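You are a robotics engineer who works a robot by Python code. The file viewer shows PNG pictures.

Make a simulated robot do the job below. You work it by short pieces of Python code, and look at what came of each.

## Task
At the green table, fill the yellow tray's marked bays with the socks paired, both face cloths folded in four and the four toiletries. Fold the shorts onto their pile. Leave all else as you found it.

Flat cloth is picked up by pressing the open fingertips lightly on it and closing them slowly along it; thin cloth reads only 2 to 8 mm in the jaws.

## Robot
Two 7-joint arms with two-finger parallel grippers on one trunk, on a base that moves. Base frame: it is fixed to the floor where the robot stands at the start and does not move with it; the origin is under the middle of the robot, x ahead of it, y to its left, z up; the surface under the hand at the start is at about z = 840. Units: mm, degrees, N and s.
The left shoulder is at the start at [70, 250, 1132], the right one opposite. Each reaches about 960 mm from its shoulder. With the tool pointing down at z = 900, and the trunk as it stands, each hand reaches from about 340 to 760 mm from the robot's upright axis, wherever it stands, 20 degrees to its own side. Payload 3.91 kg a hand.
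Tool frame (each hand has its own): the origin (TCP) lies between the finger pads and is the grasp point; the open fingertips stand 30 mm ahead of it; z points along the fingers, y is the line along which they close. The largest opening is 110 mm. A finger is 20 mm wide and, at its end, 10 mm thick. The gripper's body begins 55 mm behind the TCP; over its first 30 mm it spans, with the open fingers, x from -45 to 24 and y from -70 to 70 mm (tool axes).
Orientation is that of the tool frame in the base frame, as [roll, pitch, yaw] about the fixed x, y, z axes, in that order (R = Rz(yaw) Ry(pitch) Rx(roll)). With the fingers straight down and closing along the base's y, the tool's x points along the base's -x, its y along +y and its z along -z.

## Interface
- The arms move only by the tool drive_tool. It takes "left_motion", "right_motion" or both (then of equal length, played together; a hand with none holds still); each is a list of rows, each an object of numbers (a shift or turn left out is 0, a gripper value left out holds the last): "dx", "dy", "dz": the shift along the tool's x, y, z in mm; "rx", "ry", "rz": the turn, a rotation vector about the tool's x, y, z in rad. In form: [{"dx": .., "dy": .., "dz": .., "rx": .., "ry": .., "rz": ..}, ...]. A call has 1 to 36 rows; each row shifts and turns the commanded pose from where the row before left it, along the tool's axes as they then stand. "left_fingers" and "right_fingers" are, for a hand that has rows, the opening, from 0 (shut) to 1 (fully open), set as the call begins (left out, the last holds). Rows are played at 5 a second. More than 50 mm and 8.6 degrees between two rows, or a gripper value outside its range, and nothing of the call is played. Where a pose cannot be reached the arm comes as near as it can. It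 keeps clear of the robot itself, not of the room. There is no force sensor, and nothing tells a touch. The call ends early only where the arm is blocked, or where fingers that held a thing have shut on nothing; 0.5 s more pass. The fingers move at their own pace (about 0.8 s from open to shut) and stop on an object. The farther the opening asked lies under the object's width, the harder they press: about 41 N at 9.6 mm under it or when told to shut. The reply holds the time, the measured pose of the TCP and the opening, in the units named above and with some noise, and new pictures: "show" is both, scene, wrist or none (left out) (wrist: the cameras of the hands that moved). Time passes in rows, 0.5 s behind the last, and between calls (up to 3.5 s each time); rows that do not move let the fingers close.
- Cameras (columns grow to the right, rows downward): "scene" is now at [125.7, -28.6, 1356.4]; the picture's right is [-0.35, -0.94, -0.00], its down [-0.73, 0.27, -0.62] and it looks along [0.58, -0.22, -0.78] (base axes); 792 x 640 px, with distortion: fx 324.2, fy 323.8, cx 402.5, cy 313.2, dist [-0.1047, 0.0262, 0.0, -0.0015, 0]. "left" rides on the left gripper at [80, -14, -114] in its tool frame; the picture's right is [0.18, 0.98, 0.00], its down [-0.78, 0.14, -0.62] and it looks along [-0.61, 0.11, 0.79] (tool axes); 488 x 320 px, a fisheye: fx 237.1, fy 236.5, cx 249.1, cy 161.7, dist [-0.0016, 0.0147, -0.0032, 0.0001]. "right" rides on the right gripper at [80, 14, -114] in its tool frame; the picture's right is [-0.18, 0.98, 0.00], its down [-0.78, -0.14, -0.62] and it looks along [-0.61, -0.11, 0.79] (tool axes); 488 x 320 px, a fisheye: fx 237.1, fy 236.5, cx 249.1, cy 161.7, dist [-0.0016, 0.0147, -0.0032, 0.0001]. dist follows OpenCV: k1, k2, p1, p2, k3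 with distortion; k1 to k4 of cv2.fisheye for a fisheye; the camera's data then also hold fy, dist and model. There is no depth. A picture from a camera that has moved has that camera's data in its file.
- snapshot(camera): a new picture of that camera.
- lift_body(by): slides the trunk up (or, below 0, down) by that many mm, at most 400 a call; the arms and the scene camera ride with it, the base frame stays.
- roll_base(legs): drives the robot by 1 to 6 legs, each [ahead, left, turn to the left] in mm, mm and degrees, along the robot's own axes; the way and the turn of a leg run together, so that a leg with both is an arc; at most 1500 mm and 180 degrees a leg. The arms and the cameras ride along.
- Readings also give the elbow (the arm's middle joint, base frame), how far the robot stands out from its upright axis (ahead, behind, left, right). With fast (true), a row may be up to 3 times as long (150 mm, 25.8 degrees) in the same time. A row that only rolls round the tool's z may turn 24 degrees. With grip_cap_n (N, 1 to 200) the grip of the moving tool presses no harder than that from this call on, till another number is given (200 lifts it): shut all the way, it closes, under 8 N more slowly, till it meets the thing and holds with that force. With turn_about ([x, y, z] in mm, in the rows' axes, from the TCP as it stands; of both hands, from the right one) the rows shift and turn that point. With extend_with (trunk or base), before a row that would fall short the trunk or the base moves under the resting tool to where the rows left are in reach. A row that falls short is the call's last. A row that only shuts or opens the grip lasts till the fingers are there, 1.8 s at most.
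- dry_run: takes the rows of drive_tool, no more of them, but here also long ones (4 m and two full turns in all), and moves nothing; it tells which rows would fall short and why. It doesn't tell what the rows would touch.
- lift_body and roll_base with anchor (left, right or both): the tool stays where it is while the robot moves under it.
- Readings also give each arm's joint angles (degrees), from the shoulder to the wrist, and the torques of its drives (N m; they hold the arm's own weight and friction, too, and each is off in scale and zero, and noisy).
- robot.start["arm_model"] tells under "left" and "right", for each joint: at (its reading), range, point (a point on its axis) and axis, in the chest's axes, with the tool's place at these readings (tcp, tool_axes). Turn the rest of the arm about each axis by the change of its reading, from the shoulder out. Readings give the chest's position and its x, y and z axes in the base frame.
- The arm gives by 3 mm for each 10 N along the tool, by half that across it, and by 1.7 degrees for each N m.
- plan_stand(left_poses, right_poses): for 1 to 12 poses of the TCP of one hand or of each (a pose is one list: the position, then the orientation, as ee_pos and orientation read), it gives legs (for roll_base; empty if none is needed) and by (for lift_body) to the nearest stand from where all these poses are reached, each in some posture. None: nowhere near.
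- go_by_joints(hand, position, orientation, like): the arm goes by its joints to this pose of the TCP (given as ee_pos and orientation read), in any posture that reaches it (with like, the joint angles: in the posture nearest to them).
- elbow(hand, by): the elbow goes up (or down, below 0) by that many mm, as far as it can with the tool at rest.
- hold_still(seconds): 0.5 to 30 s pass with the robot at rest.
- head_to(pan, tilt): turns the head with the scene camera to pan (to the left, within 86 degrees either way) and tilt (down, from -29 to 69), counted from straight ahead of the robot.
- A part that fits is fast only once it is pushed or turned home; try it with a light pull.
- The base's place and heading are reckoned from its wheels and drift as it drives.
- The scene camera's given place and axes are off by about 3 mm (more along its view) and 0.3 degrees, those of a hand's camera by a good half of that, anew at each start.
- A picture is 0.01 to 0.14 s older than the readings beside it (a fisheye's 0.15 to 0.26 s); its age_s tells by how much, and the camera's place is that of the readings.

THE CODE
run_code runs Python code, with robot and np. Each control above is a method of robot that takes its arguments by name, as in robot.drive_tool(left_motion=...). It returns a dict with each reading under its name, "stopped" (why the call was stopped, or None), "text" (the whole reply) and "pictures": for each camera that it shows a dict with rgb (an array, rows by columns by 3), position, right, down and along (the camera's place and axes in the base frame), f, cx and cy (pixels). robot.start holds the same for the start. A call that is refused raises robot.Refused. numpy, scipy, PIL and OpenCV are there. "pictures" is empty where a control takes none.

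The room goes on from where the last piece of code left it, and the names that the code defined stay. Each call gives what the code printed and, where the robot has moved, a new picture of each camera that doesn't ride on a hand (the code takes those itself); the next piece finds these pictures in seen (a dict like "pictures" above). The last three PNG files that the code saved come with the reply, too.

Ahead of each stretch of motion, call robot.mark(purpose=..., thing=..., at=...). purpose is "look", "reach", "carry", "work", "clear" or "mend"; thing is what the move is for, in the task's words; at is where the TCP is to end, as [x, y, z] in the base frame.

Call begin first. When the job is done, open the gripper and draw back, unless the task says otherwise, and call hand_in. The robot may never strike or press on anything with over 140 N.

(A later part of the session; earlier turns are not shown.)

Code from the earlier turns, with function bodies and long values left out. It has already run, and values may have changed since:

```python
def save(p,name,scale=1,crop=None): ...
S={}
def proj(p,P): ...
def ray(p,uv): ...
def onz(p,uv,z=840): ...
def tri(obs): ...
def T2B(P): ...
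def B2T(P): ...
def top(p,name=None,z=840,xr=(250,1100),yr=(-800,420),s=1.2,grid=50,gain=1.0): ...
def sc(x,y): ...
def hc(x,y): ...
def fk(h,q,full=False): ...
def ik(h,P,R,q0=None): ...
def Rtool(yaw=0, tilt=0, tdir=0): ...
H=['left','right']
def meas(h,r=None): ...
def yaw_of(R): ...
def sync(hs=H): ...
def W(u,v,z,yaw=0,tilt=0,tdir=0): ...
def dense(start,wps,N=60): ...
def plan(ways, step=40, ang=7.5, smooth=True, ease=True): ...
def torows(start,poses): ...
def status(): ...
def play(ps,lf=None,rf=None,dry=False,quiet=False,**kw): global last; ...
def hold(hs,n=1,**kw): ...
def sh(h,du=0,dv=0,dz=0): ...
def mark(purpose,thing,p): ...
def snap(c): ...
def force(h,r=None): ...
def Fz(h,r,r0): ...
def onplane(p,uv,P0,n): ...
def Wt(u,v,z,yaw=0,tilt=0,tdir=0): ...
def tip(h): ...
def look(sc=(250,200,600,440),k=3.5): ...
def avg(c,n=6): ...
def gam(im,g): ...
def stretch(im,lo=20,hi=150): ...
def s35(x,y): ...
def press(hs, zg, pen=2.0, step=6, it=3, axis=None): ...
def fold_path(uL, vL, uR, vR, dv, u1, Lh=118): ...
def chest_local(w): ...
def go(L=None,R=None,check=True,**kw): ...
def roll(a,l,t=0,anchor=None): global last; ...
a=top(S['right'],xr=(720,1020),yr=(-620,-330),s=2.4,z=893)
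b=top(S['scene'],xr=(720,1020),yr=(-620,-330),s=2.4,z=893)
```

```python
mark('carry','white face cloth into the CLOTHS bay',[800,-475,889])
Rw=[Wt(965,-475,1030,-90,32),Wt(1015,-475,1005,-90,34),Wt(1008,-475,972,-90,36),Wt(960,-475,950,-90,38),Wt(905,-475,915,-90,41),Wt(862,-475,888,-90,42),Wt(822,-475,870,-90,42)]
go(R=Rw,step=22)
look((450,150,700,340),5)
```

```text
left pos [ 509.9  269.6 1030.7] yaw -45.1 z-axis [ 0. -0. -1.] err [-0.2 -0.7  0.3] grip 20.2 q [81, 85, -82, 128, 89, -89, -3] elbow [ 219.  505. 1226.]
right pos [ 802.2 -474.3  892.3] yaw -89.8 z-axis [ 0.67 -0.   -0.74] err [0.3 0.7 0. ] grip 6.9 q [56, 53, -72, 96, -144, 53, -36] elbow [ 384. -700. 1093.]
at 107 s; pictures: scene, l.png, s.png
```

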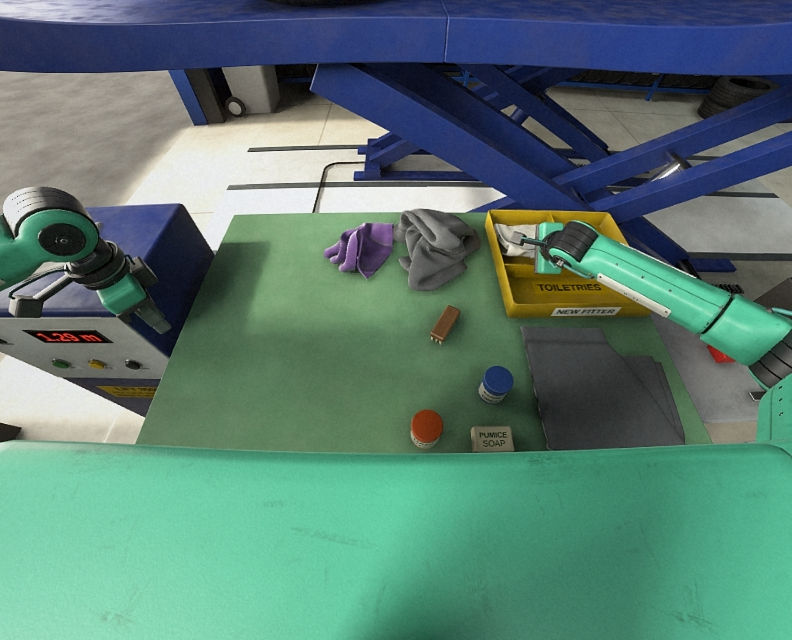

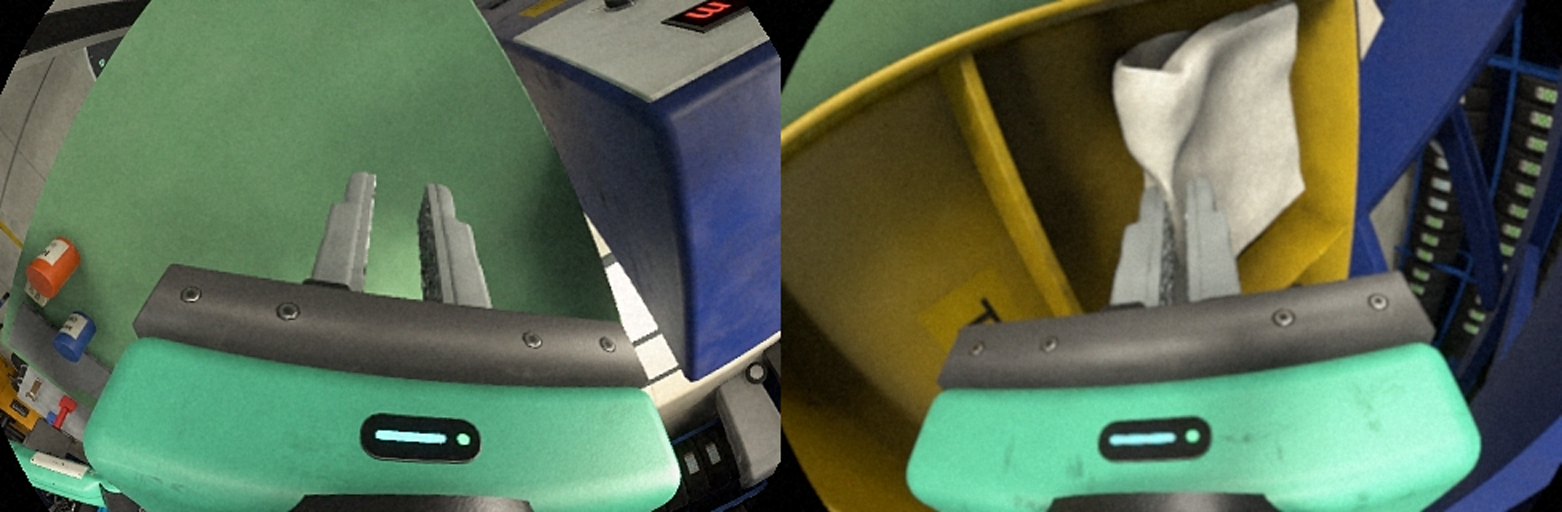

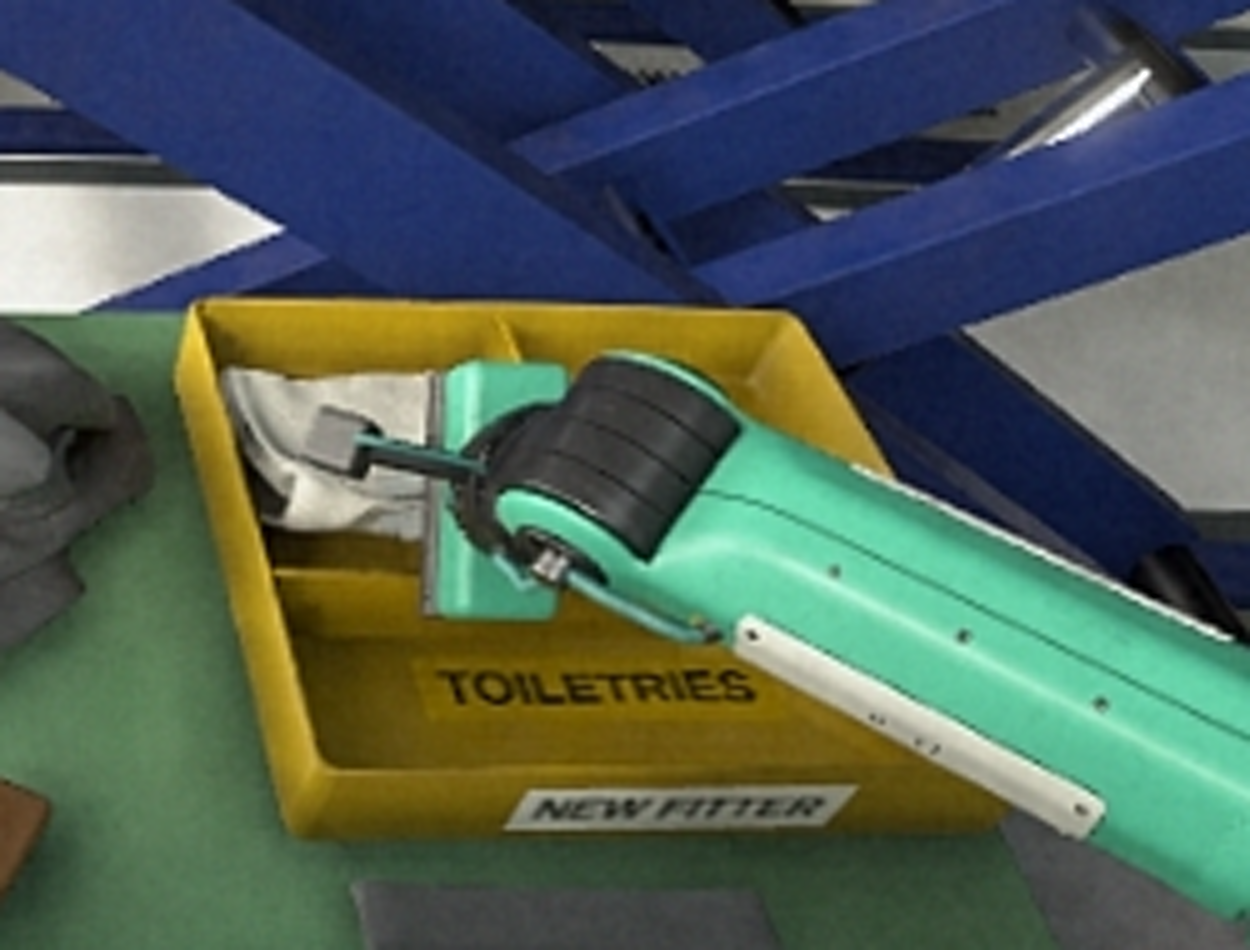

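```python
mark('clear','white face cloth',[740,-475,975])
go(R=[Wt(814,-475,866,-90,41)],quiet=True,step=12)
hold(['right'],1,rf=22,quiet=True)
go(R=[Wt(798,-475,882,-90,38),Wt(788,-472,915,-90,28),Wt(790,-455,965,-90,15)],step=25)
look((450,170,700,340),5)
```

```text
left pos [ 510.3  270.1 1030.3] yaw -45.1 z-axis [ 0. -0. -1.] err [ 0.2 -0.2 -0.1] grip 20.2 q [81, 85, -82, 128, 89, -89, -3] elbow [ 219.  505. 1226.]
right pos [ 782.5 -454.3  993.5] yaw -90.1 z-axis [ 0.26  0.01 -0.97] err [ 0.3  0.7 -0.5] grip 21.9 q [71, 49, -70, 91, -112, 84, -50] elbow [ 435. -679. 1147.]
at 110 s; pictures: scene, l.png, s.png
```

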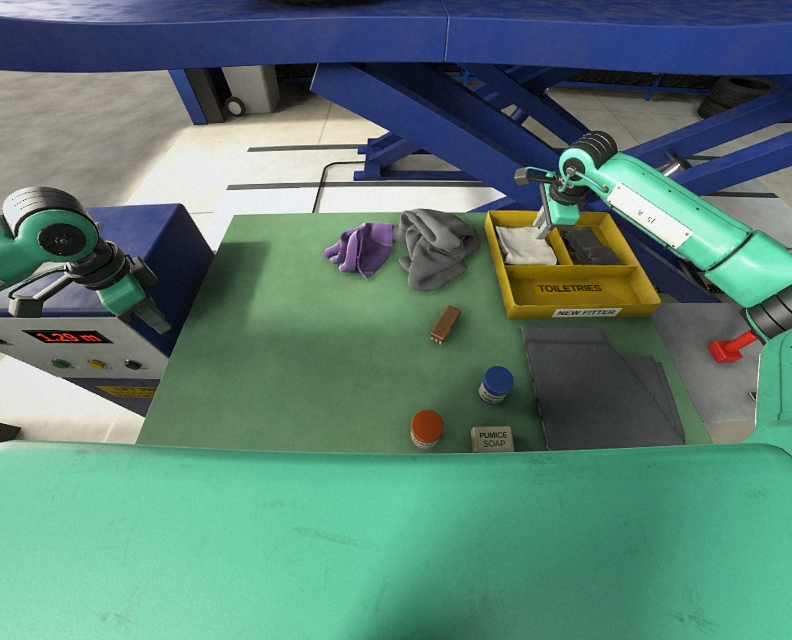

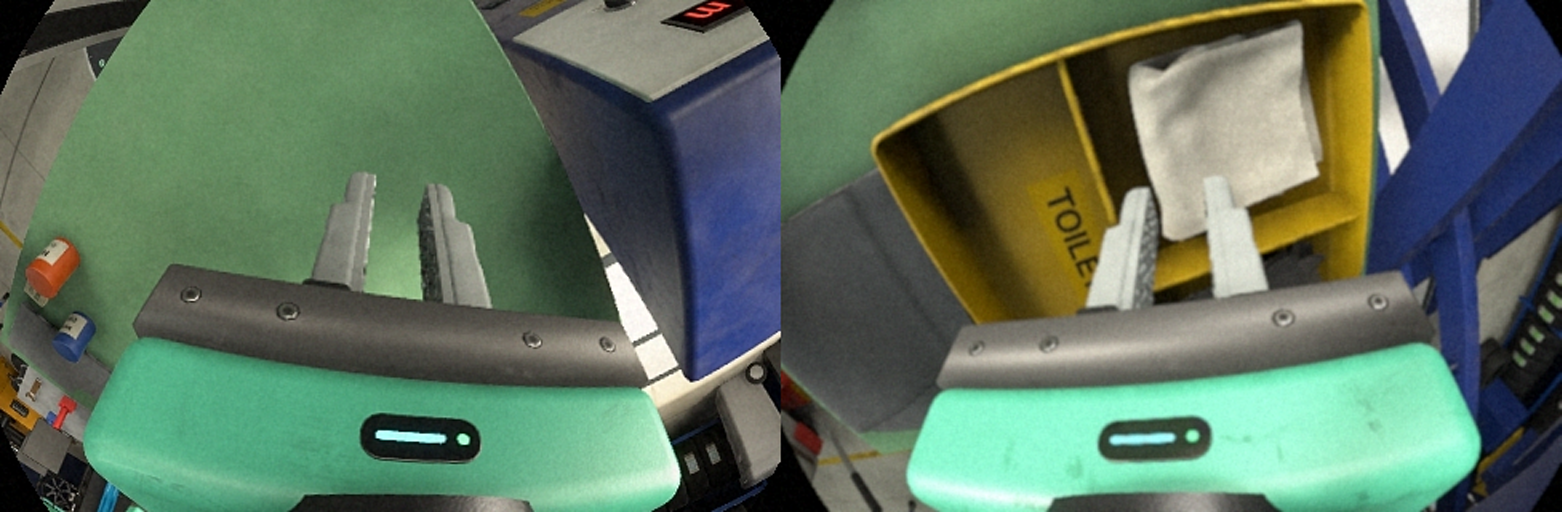

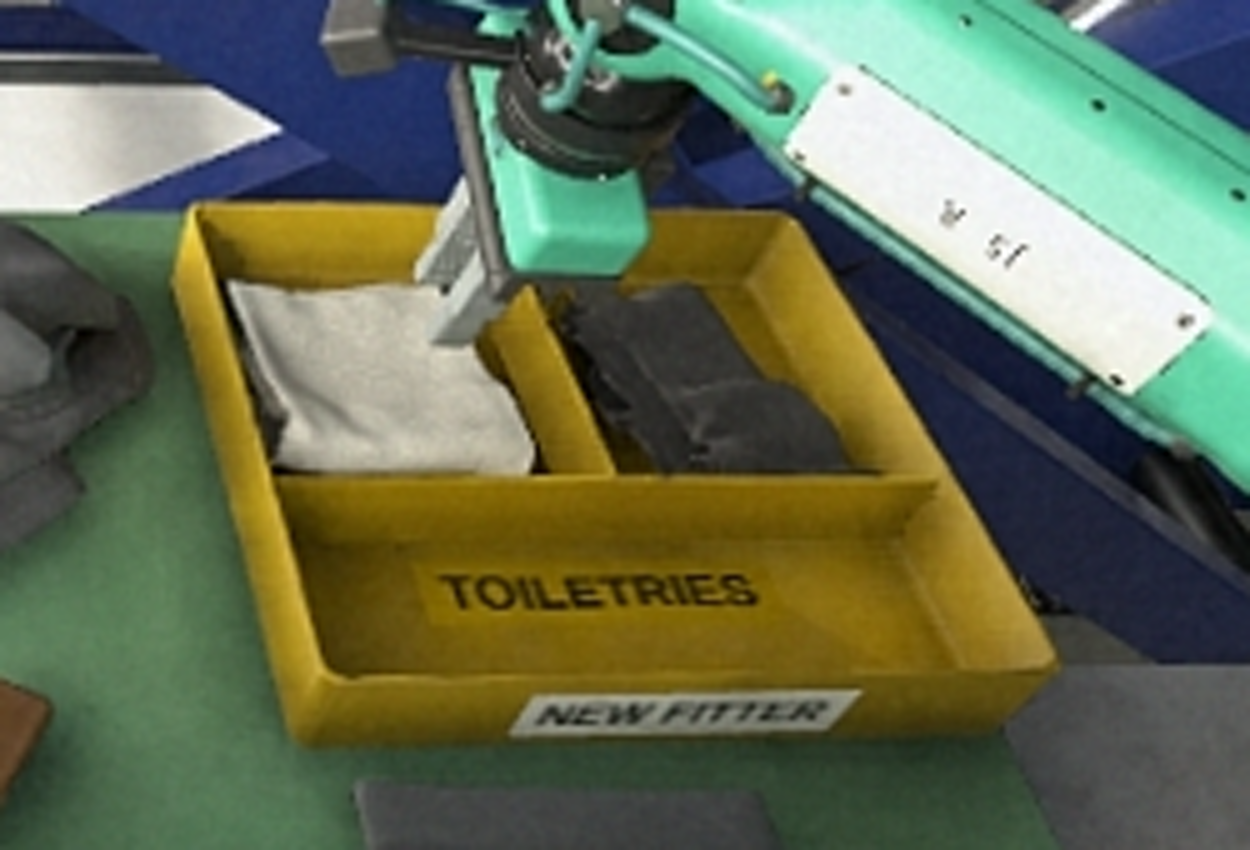

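```python
mark('reach','purple face cloth, near corner',[760,-55,925])
Lw=[Wt(640,110,990,-20,5),Wt(750,-52,910,0,12)]
Rw=[Wt(700,-400,1000,-85,5),Wt(620,-340,1020,-80,0)]
go(L=Lw,R=Rw,lf=50,rf=32)
S['left']=avg('left',4);S['scene']=avg('scene',3)
save(S['left'],'l.png',4,(100,0,400,220))
top(S['left'],'r.png',xr=(680,920),yr=(-170,120),s=3.5,z=850,gain=1.3)
```

```text
left pos [742.9 -53.2 939. ] yaw -0.2 z-axis [ 0.21 -0.   -0.98] err [-0.9 -1.2 -0.3] grip 50.2 q [76, 27, -86, 92, 66, -83, 65] elbow [ 522.  272. 1145.]
right pos [ 619.7 -339.8 1049.4] yaw -80.3 z-axis [ 0.  0. -1.] err [-0.3  0.2 -0.6] grip 31.9 q [75, 46, -70, 115, -96, 102, -33] elbow [ 454. -665. 1164.]
at 113 s; pictures: scene, l.png, r.png
```

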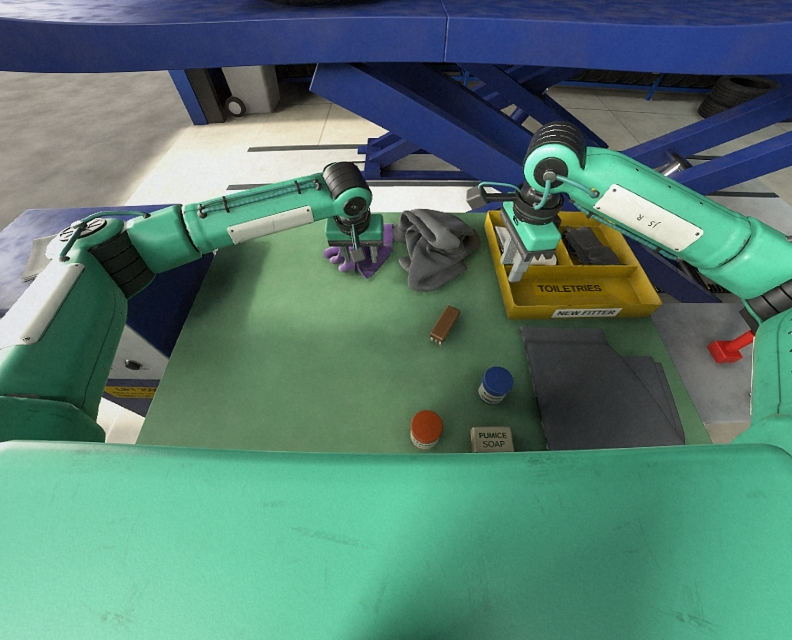

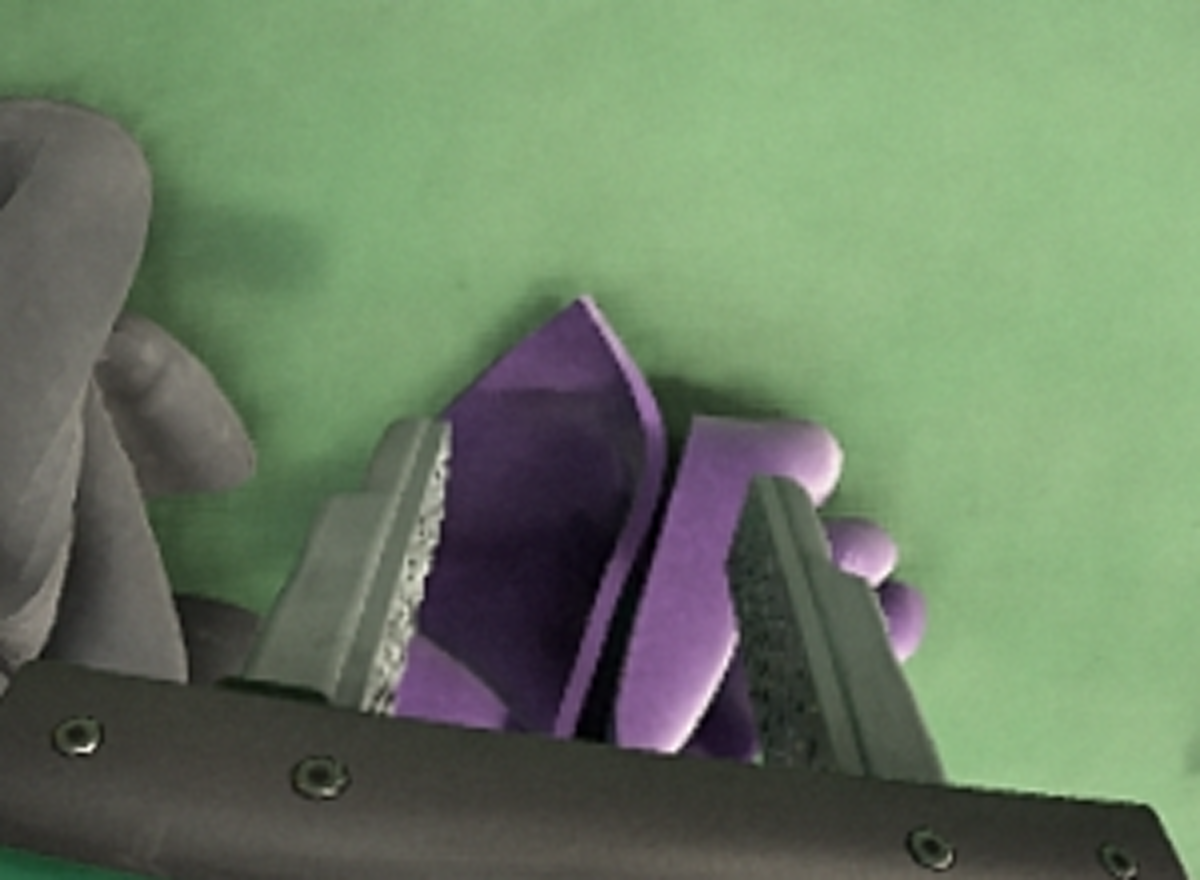

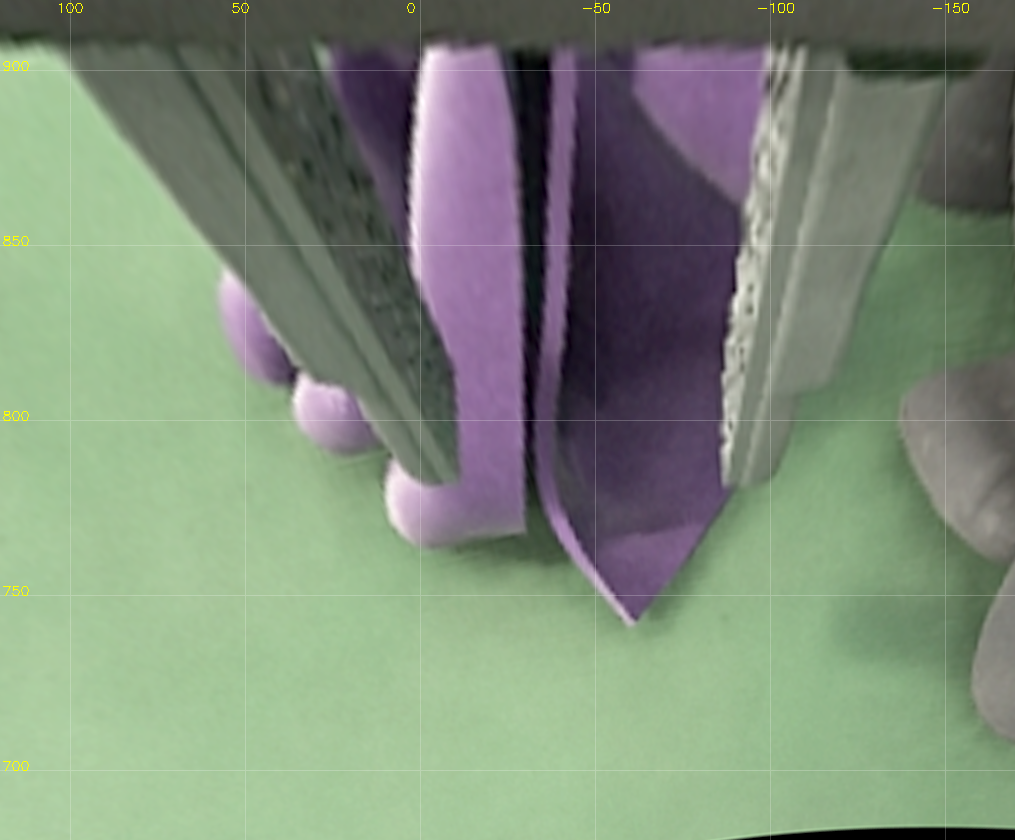

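```python
mark('reach','purple face cloth, near corner',[761,-62,869])
go(L=[W(758,-62,905,0),W(761,-62,878,0)],lf=36,step=22,quiet=True)
a=snap('left')
press(['left'],{'left':869},pen=1.5)
hold(['left'],1,lf=0,grip_cap_n=7.5)
b=snap('left'); save(np.hstack([a['rgb'][:200,130:370],b['rgb'][:200,130:370]]),'l.png',3)
```

```text
left z 869.1 defl 1.6 F 4.8
left pos [760.6 -62.  869. ] yaw -0.3 z-axis [ 0.    0.01 -1.  ] err [-0.4 -0.   1.4] grip 4.2 q [72, 20, -86, 75, 74, -83, 55] elbow [ 530.  227. 1113.]
right pos [ 619.6 -340.6 1049.3] yaw -80.3 z-axis [ 0.  0. -1.] err [-0.4 -0.6 -0.7] grip 31.9 q [75, 46, -70, 115, -96, 102, -33] elbow [ 454. -665. 1164.]
at 118 s; pictures: scene, l.png
```

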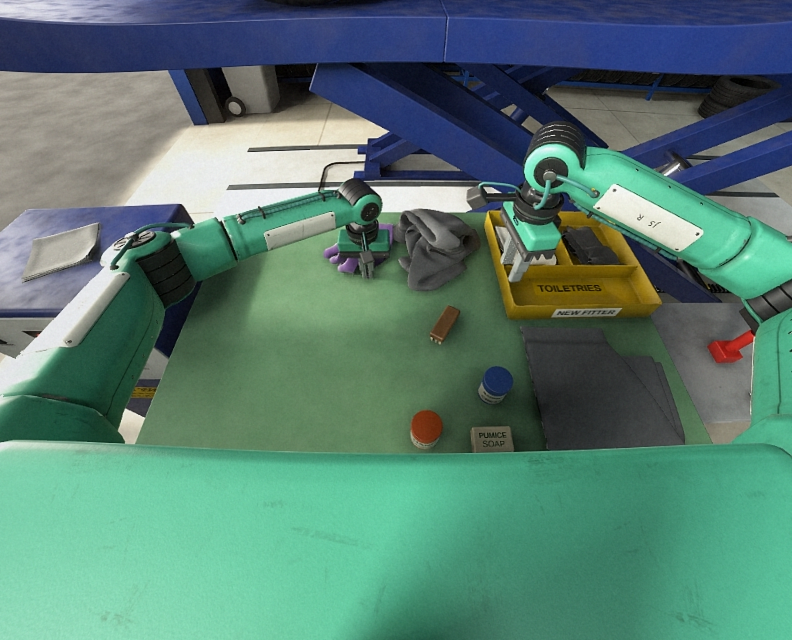

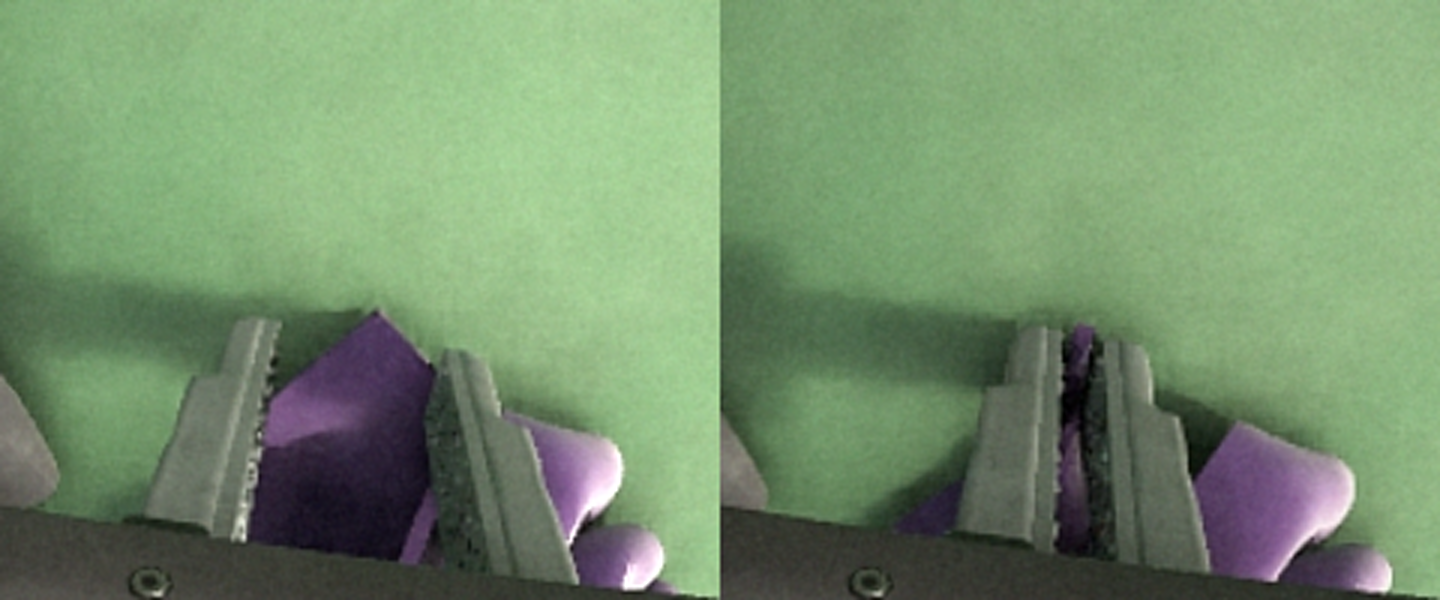

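```python
mark('carry','purple face cloth to the free area',[510,60,890])
go(L=[W(725,-52,888,-3),W(510,60,890,-20)],step=26,grip_cap_n=30)
S['scene']=avg('scene',3);S['left']=snap('left')
save(S['scene'],'s.png',5,(240,220,480,400))
top(S['scene'],'r.png',xr=(450,900),yr=(-200,250),s=2.4,z=845,gain=1.3)
```

```text
left pos [509.1  60.9 889.1] yaw -19.9 z-axis [ 0. -0. -1.] err [-0.9  0.9 -0.9] grip 3.7 q [68, 53, -92, 128, 67, -83, 57] elbow [ 405.  414. 1133.]
right pos [ 620.4 -340.3 1049.2] yaw -80.3 z-axis [ 0.  0. -1.] err [ 0.4 -0.3 -0.8] grip 31.9 q [75, 46, -70, 115, -96, 102, -33] elbow [ 454. -665. 1163.]
at 121 s; pictures: scene, s.png, r.png
```

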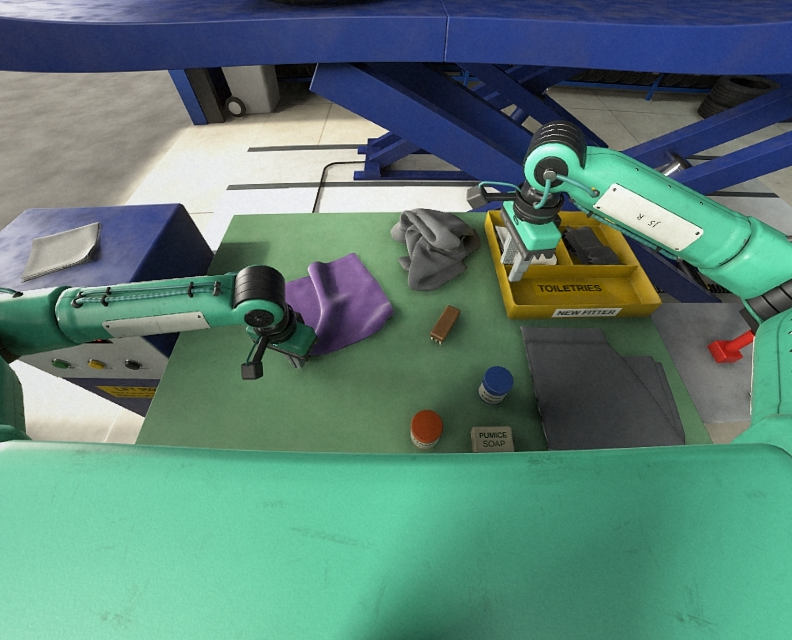

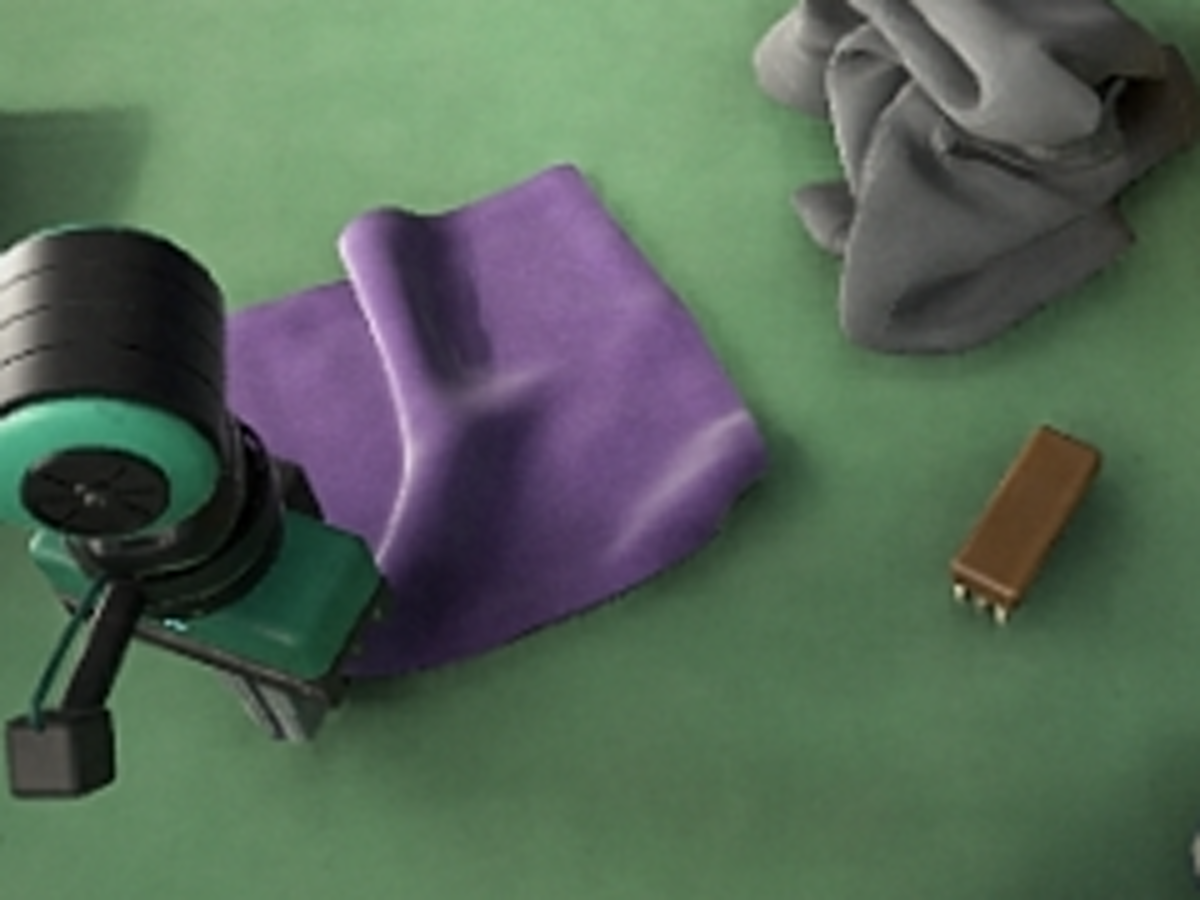

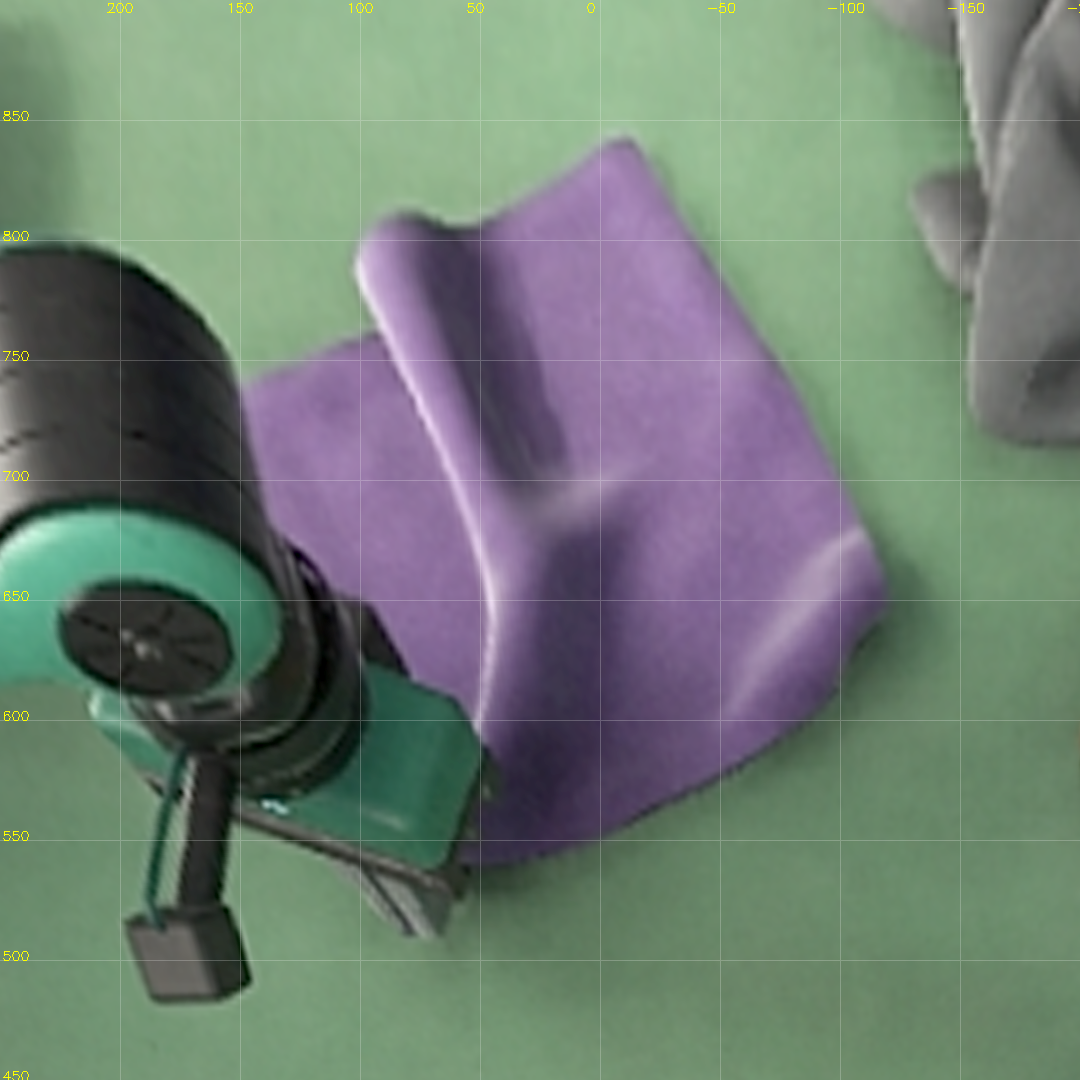

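```python
mark('clear','purple face cloth',[560,190,985])
go(L=[W(503,63,875,-20)],quiet=True,step=14)
hold(['left'],1,lf=38,quiet=True)
go(L=[W(498,70,915,-25),W(545,200,985,-60)],step=32)
S['scene']=avg('scene',4);S['left']=avg('left',3)
save(S['left'],'l.png',2.5)
top(S['scene'],'r.png',xr=(450,900),yr=(-180,280),s=2.4,z=843,gain=1.3)
top(S['left'],'s.png',xr=(450,900),yr=(-180,280),s=2.4,z=843,gain=1.3)
```

```text
left pos [544.8 200.6 984.3] yaw -60.0 z-axis [-0. -0. -1.] err [-0.2  0.6 -0.7] grip 37.7 q [78, 72, -86, 125, 83, -86, -7] elbow [ 303.  484. 1205.]
right pos [ 619.8 -339.6 1049.3] yaw -80.3 z-axis [ 0.  0. -1.] err [-0.2  0.4 -0.7] grip 31.9 q [75, 46, -70, 115, -96, 102, -33] elbow [ 454. -665. 1163.]
at 125 s; pictures: scene, l.png, r.png, s.png
```

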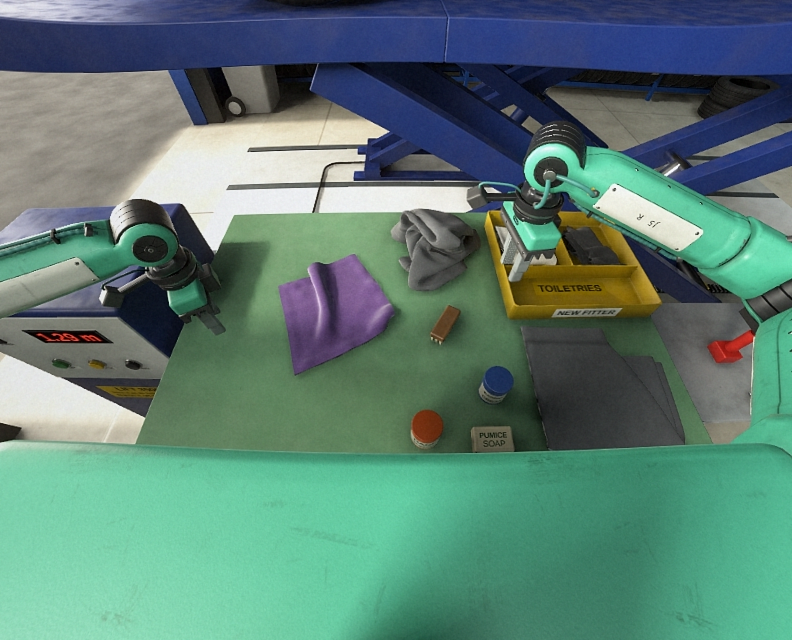

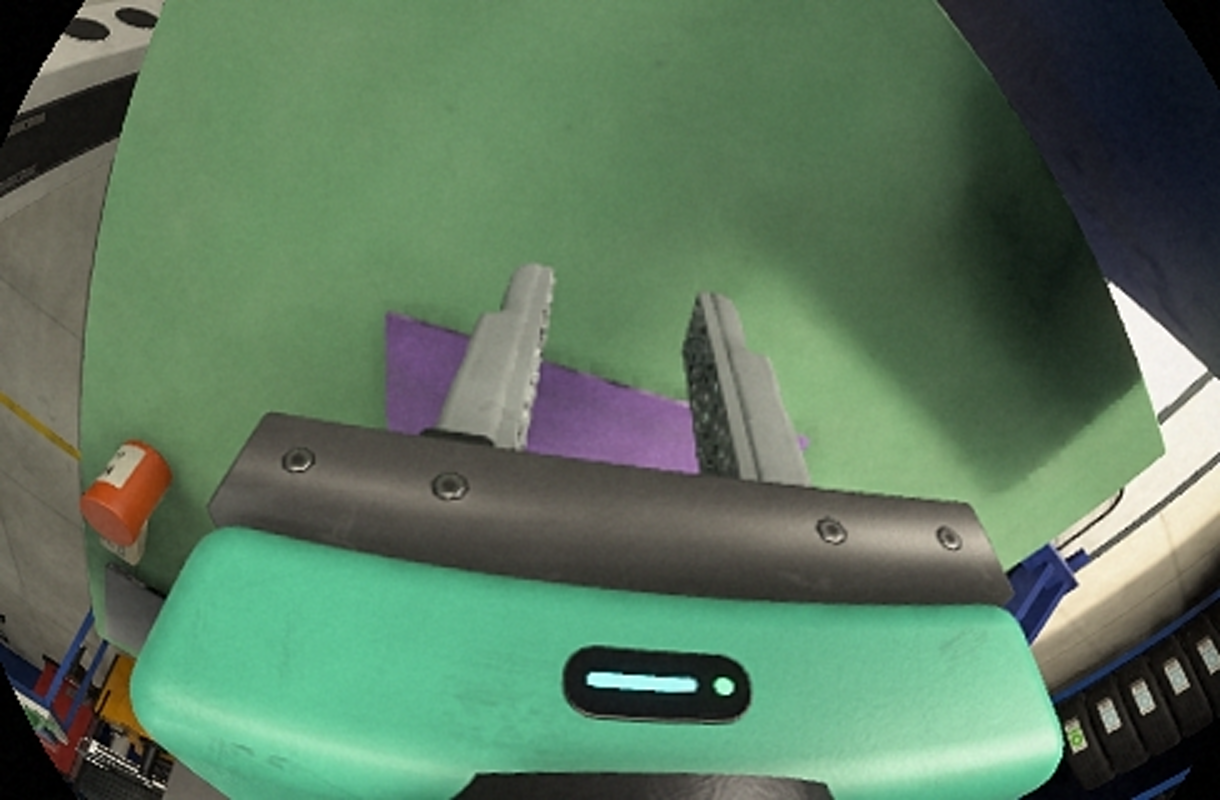

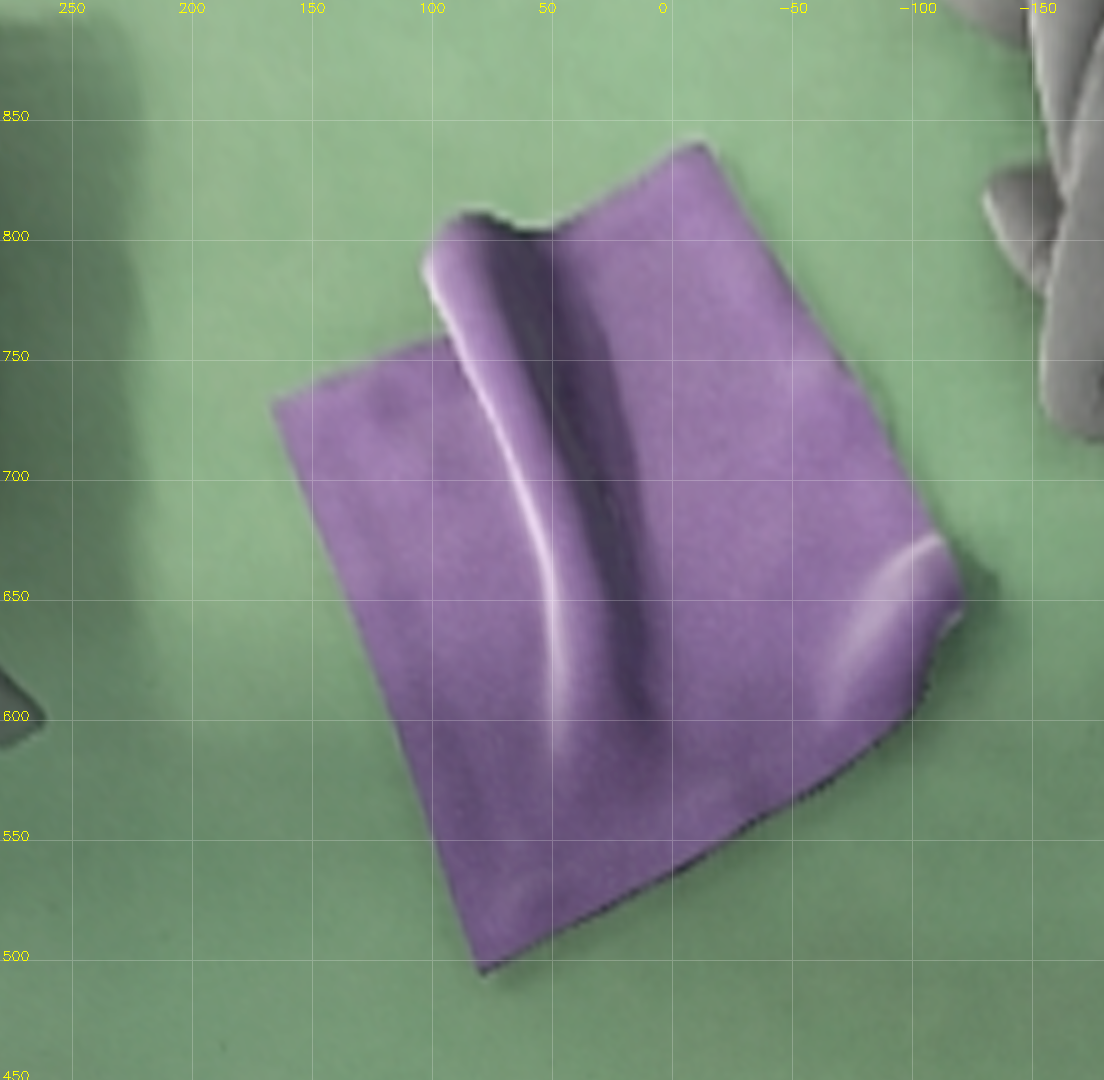

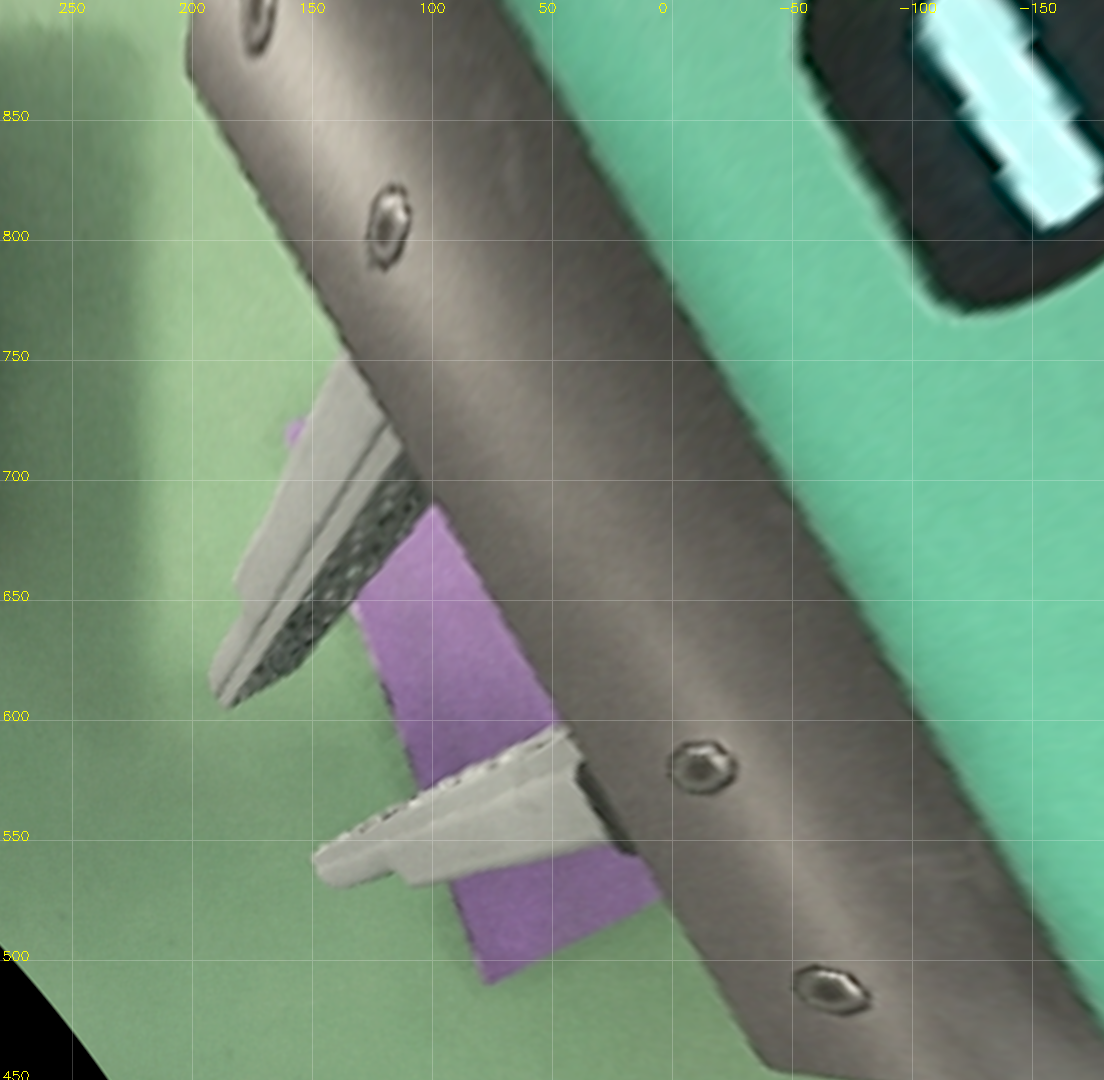

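```python
mark('reach','purple face cloth, middle line',[665,20,872])
Lw=[W(575,160,950,-65),W(612,103,905,-69),W(615,99,882,-70)]
Rw=[W(680,-200,1000,-70),W(714,-68,920,-60),W(715,-61,884,-60)]
go(L=Lw,R=Rw,lf=38,rf=38)
for c in H: S[c]=snap(c)
a=top(S['left'],xr=(460,880),yr=(-160,200),s=2.2,z=842);b=top(S['right'],xr=(460,880),yr=(-160,200),s=2.2,z=844)
save(np.hstack([a,b]),'l.png')
```

```text
left pos [614.9  98.8 881.9] yaw -69.9 z-axis [ 0. -0. -1.] err [-0.1 -0.2 -0.1] grip 37.7 q [73, 51, -93, 111, 74, -79, -8] elbow [ 421.  407. 1152.]
right pos [715.6 -60.6 883.6] yaw -60.3 z-axis [ 0.  0. -1.] err [ 0.6  0.4 -0.4] grip 38.0 q [70, 3, -84, 70, -110, 88, -53] elbow [ 546. -393. 1098.]
at 128 s; pictures: scene, l.png
```

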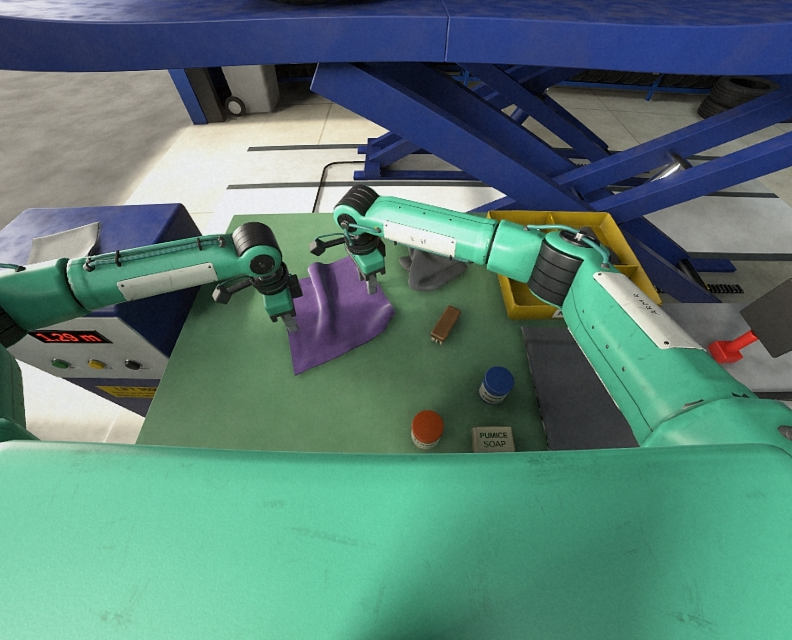

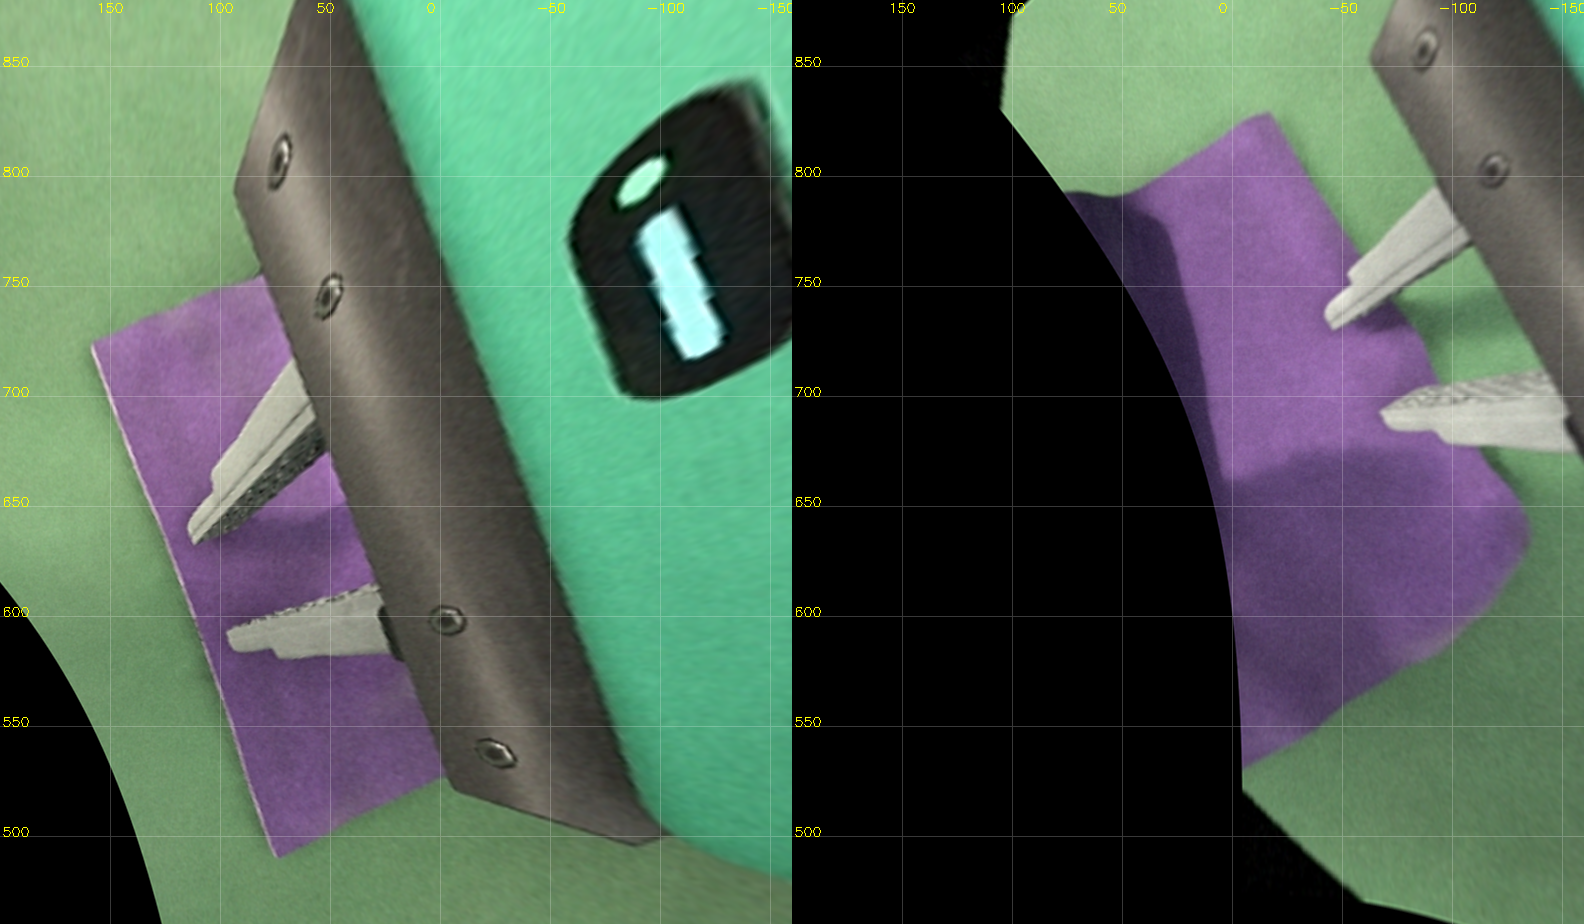

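```python
go(L=[W(613.5,97,877,-70)],R=[W(715.5,-62,878,-59)],quiet=True)
press(H,{'left':870.3,'right':872},pen=2.0)
hold(H,1,lf=0,rf=0,grip_cap_n=7.5)
look((200,200,460,400),4.5)
```

```text
left z 870.3 defl 2.0 F 4.3
right z 871.0 defl 1.0 F 3.7
left pos [613.7  96.6 870. ] yaw -69.9 z-axis [-0. -0. -1.] err [ 0.2 -0.4  1. ] grip 4.7 q [72, 50, -93, 110, 73, -78, -8] elbow [ 422.  404. 1145.]
right pos [715.3 -61.1 871.2] yaw -58.8 z-axis [ 0. -0. -1.] err [-0.2  0.9  1.3] grip 4.7 q [70, 3, -85, 69, -111, 86, -55] elbow [ 544. -391. 1094.]
at 133 s; pictures: scene, l.png, s.png
```

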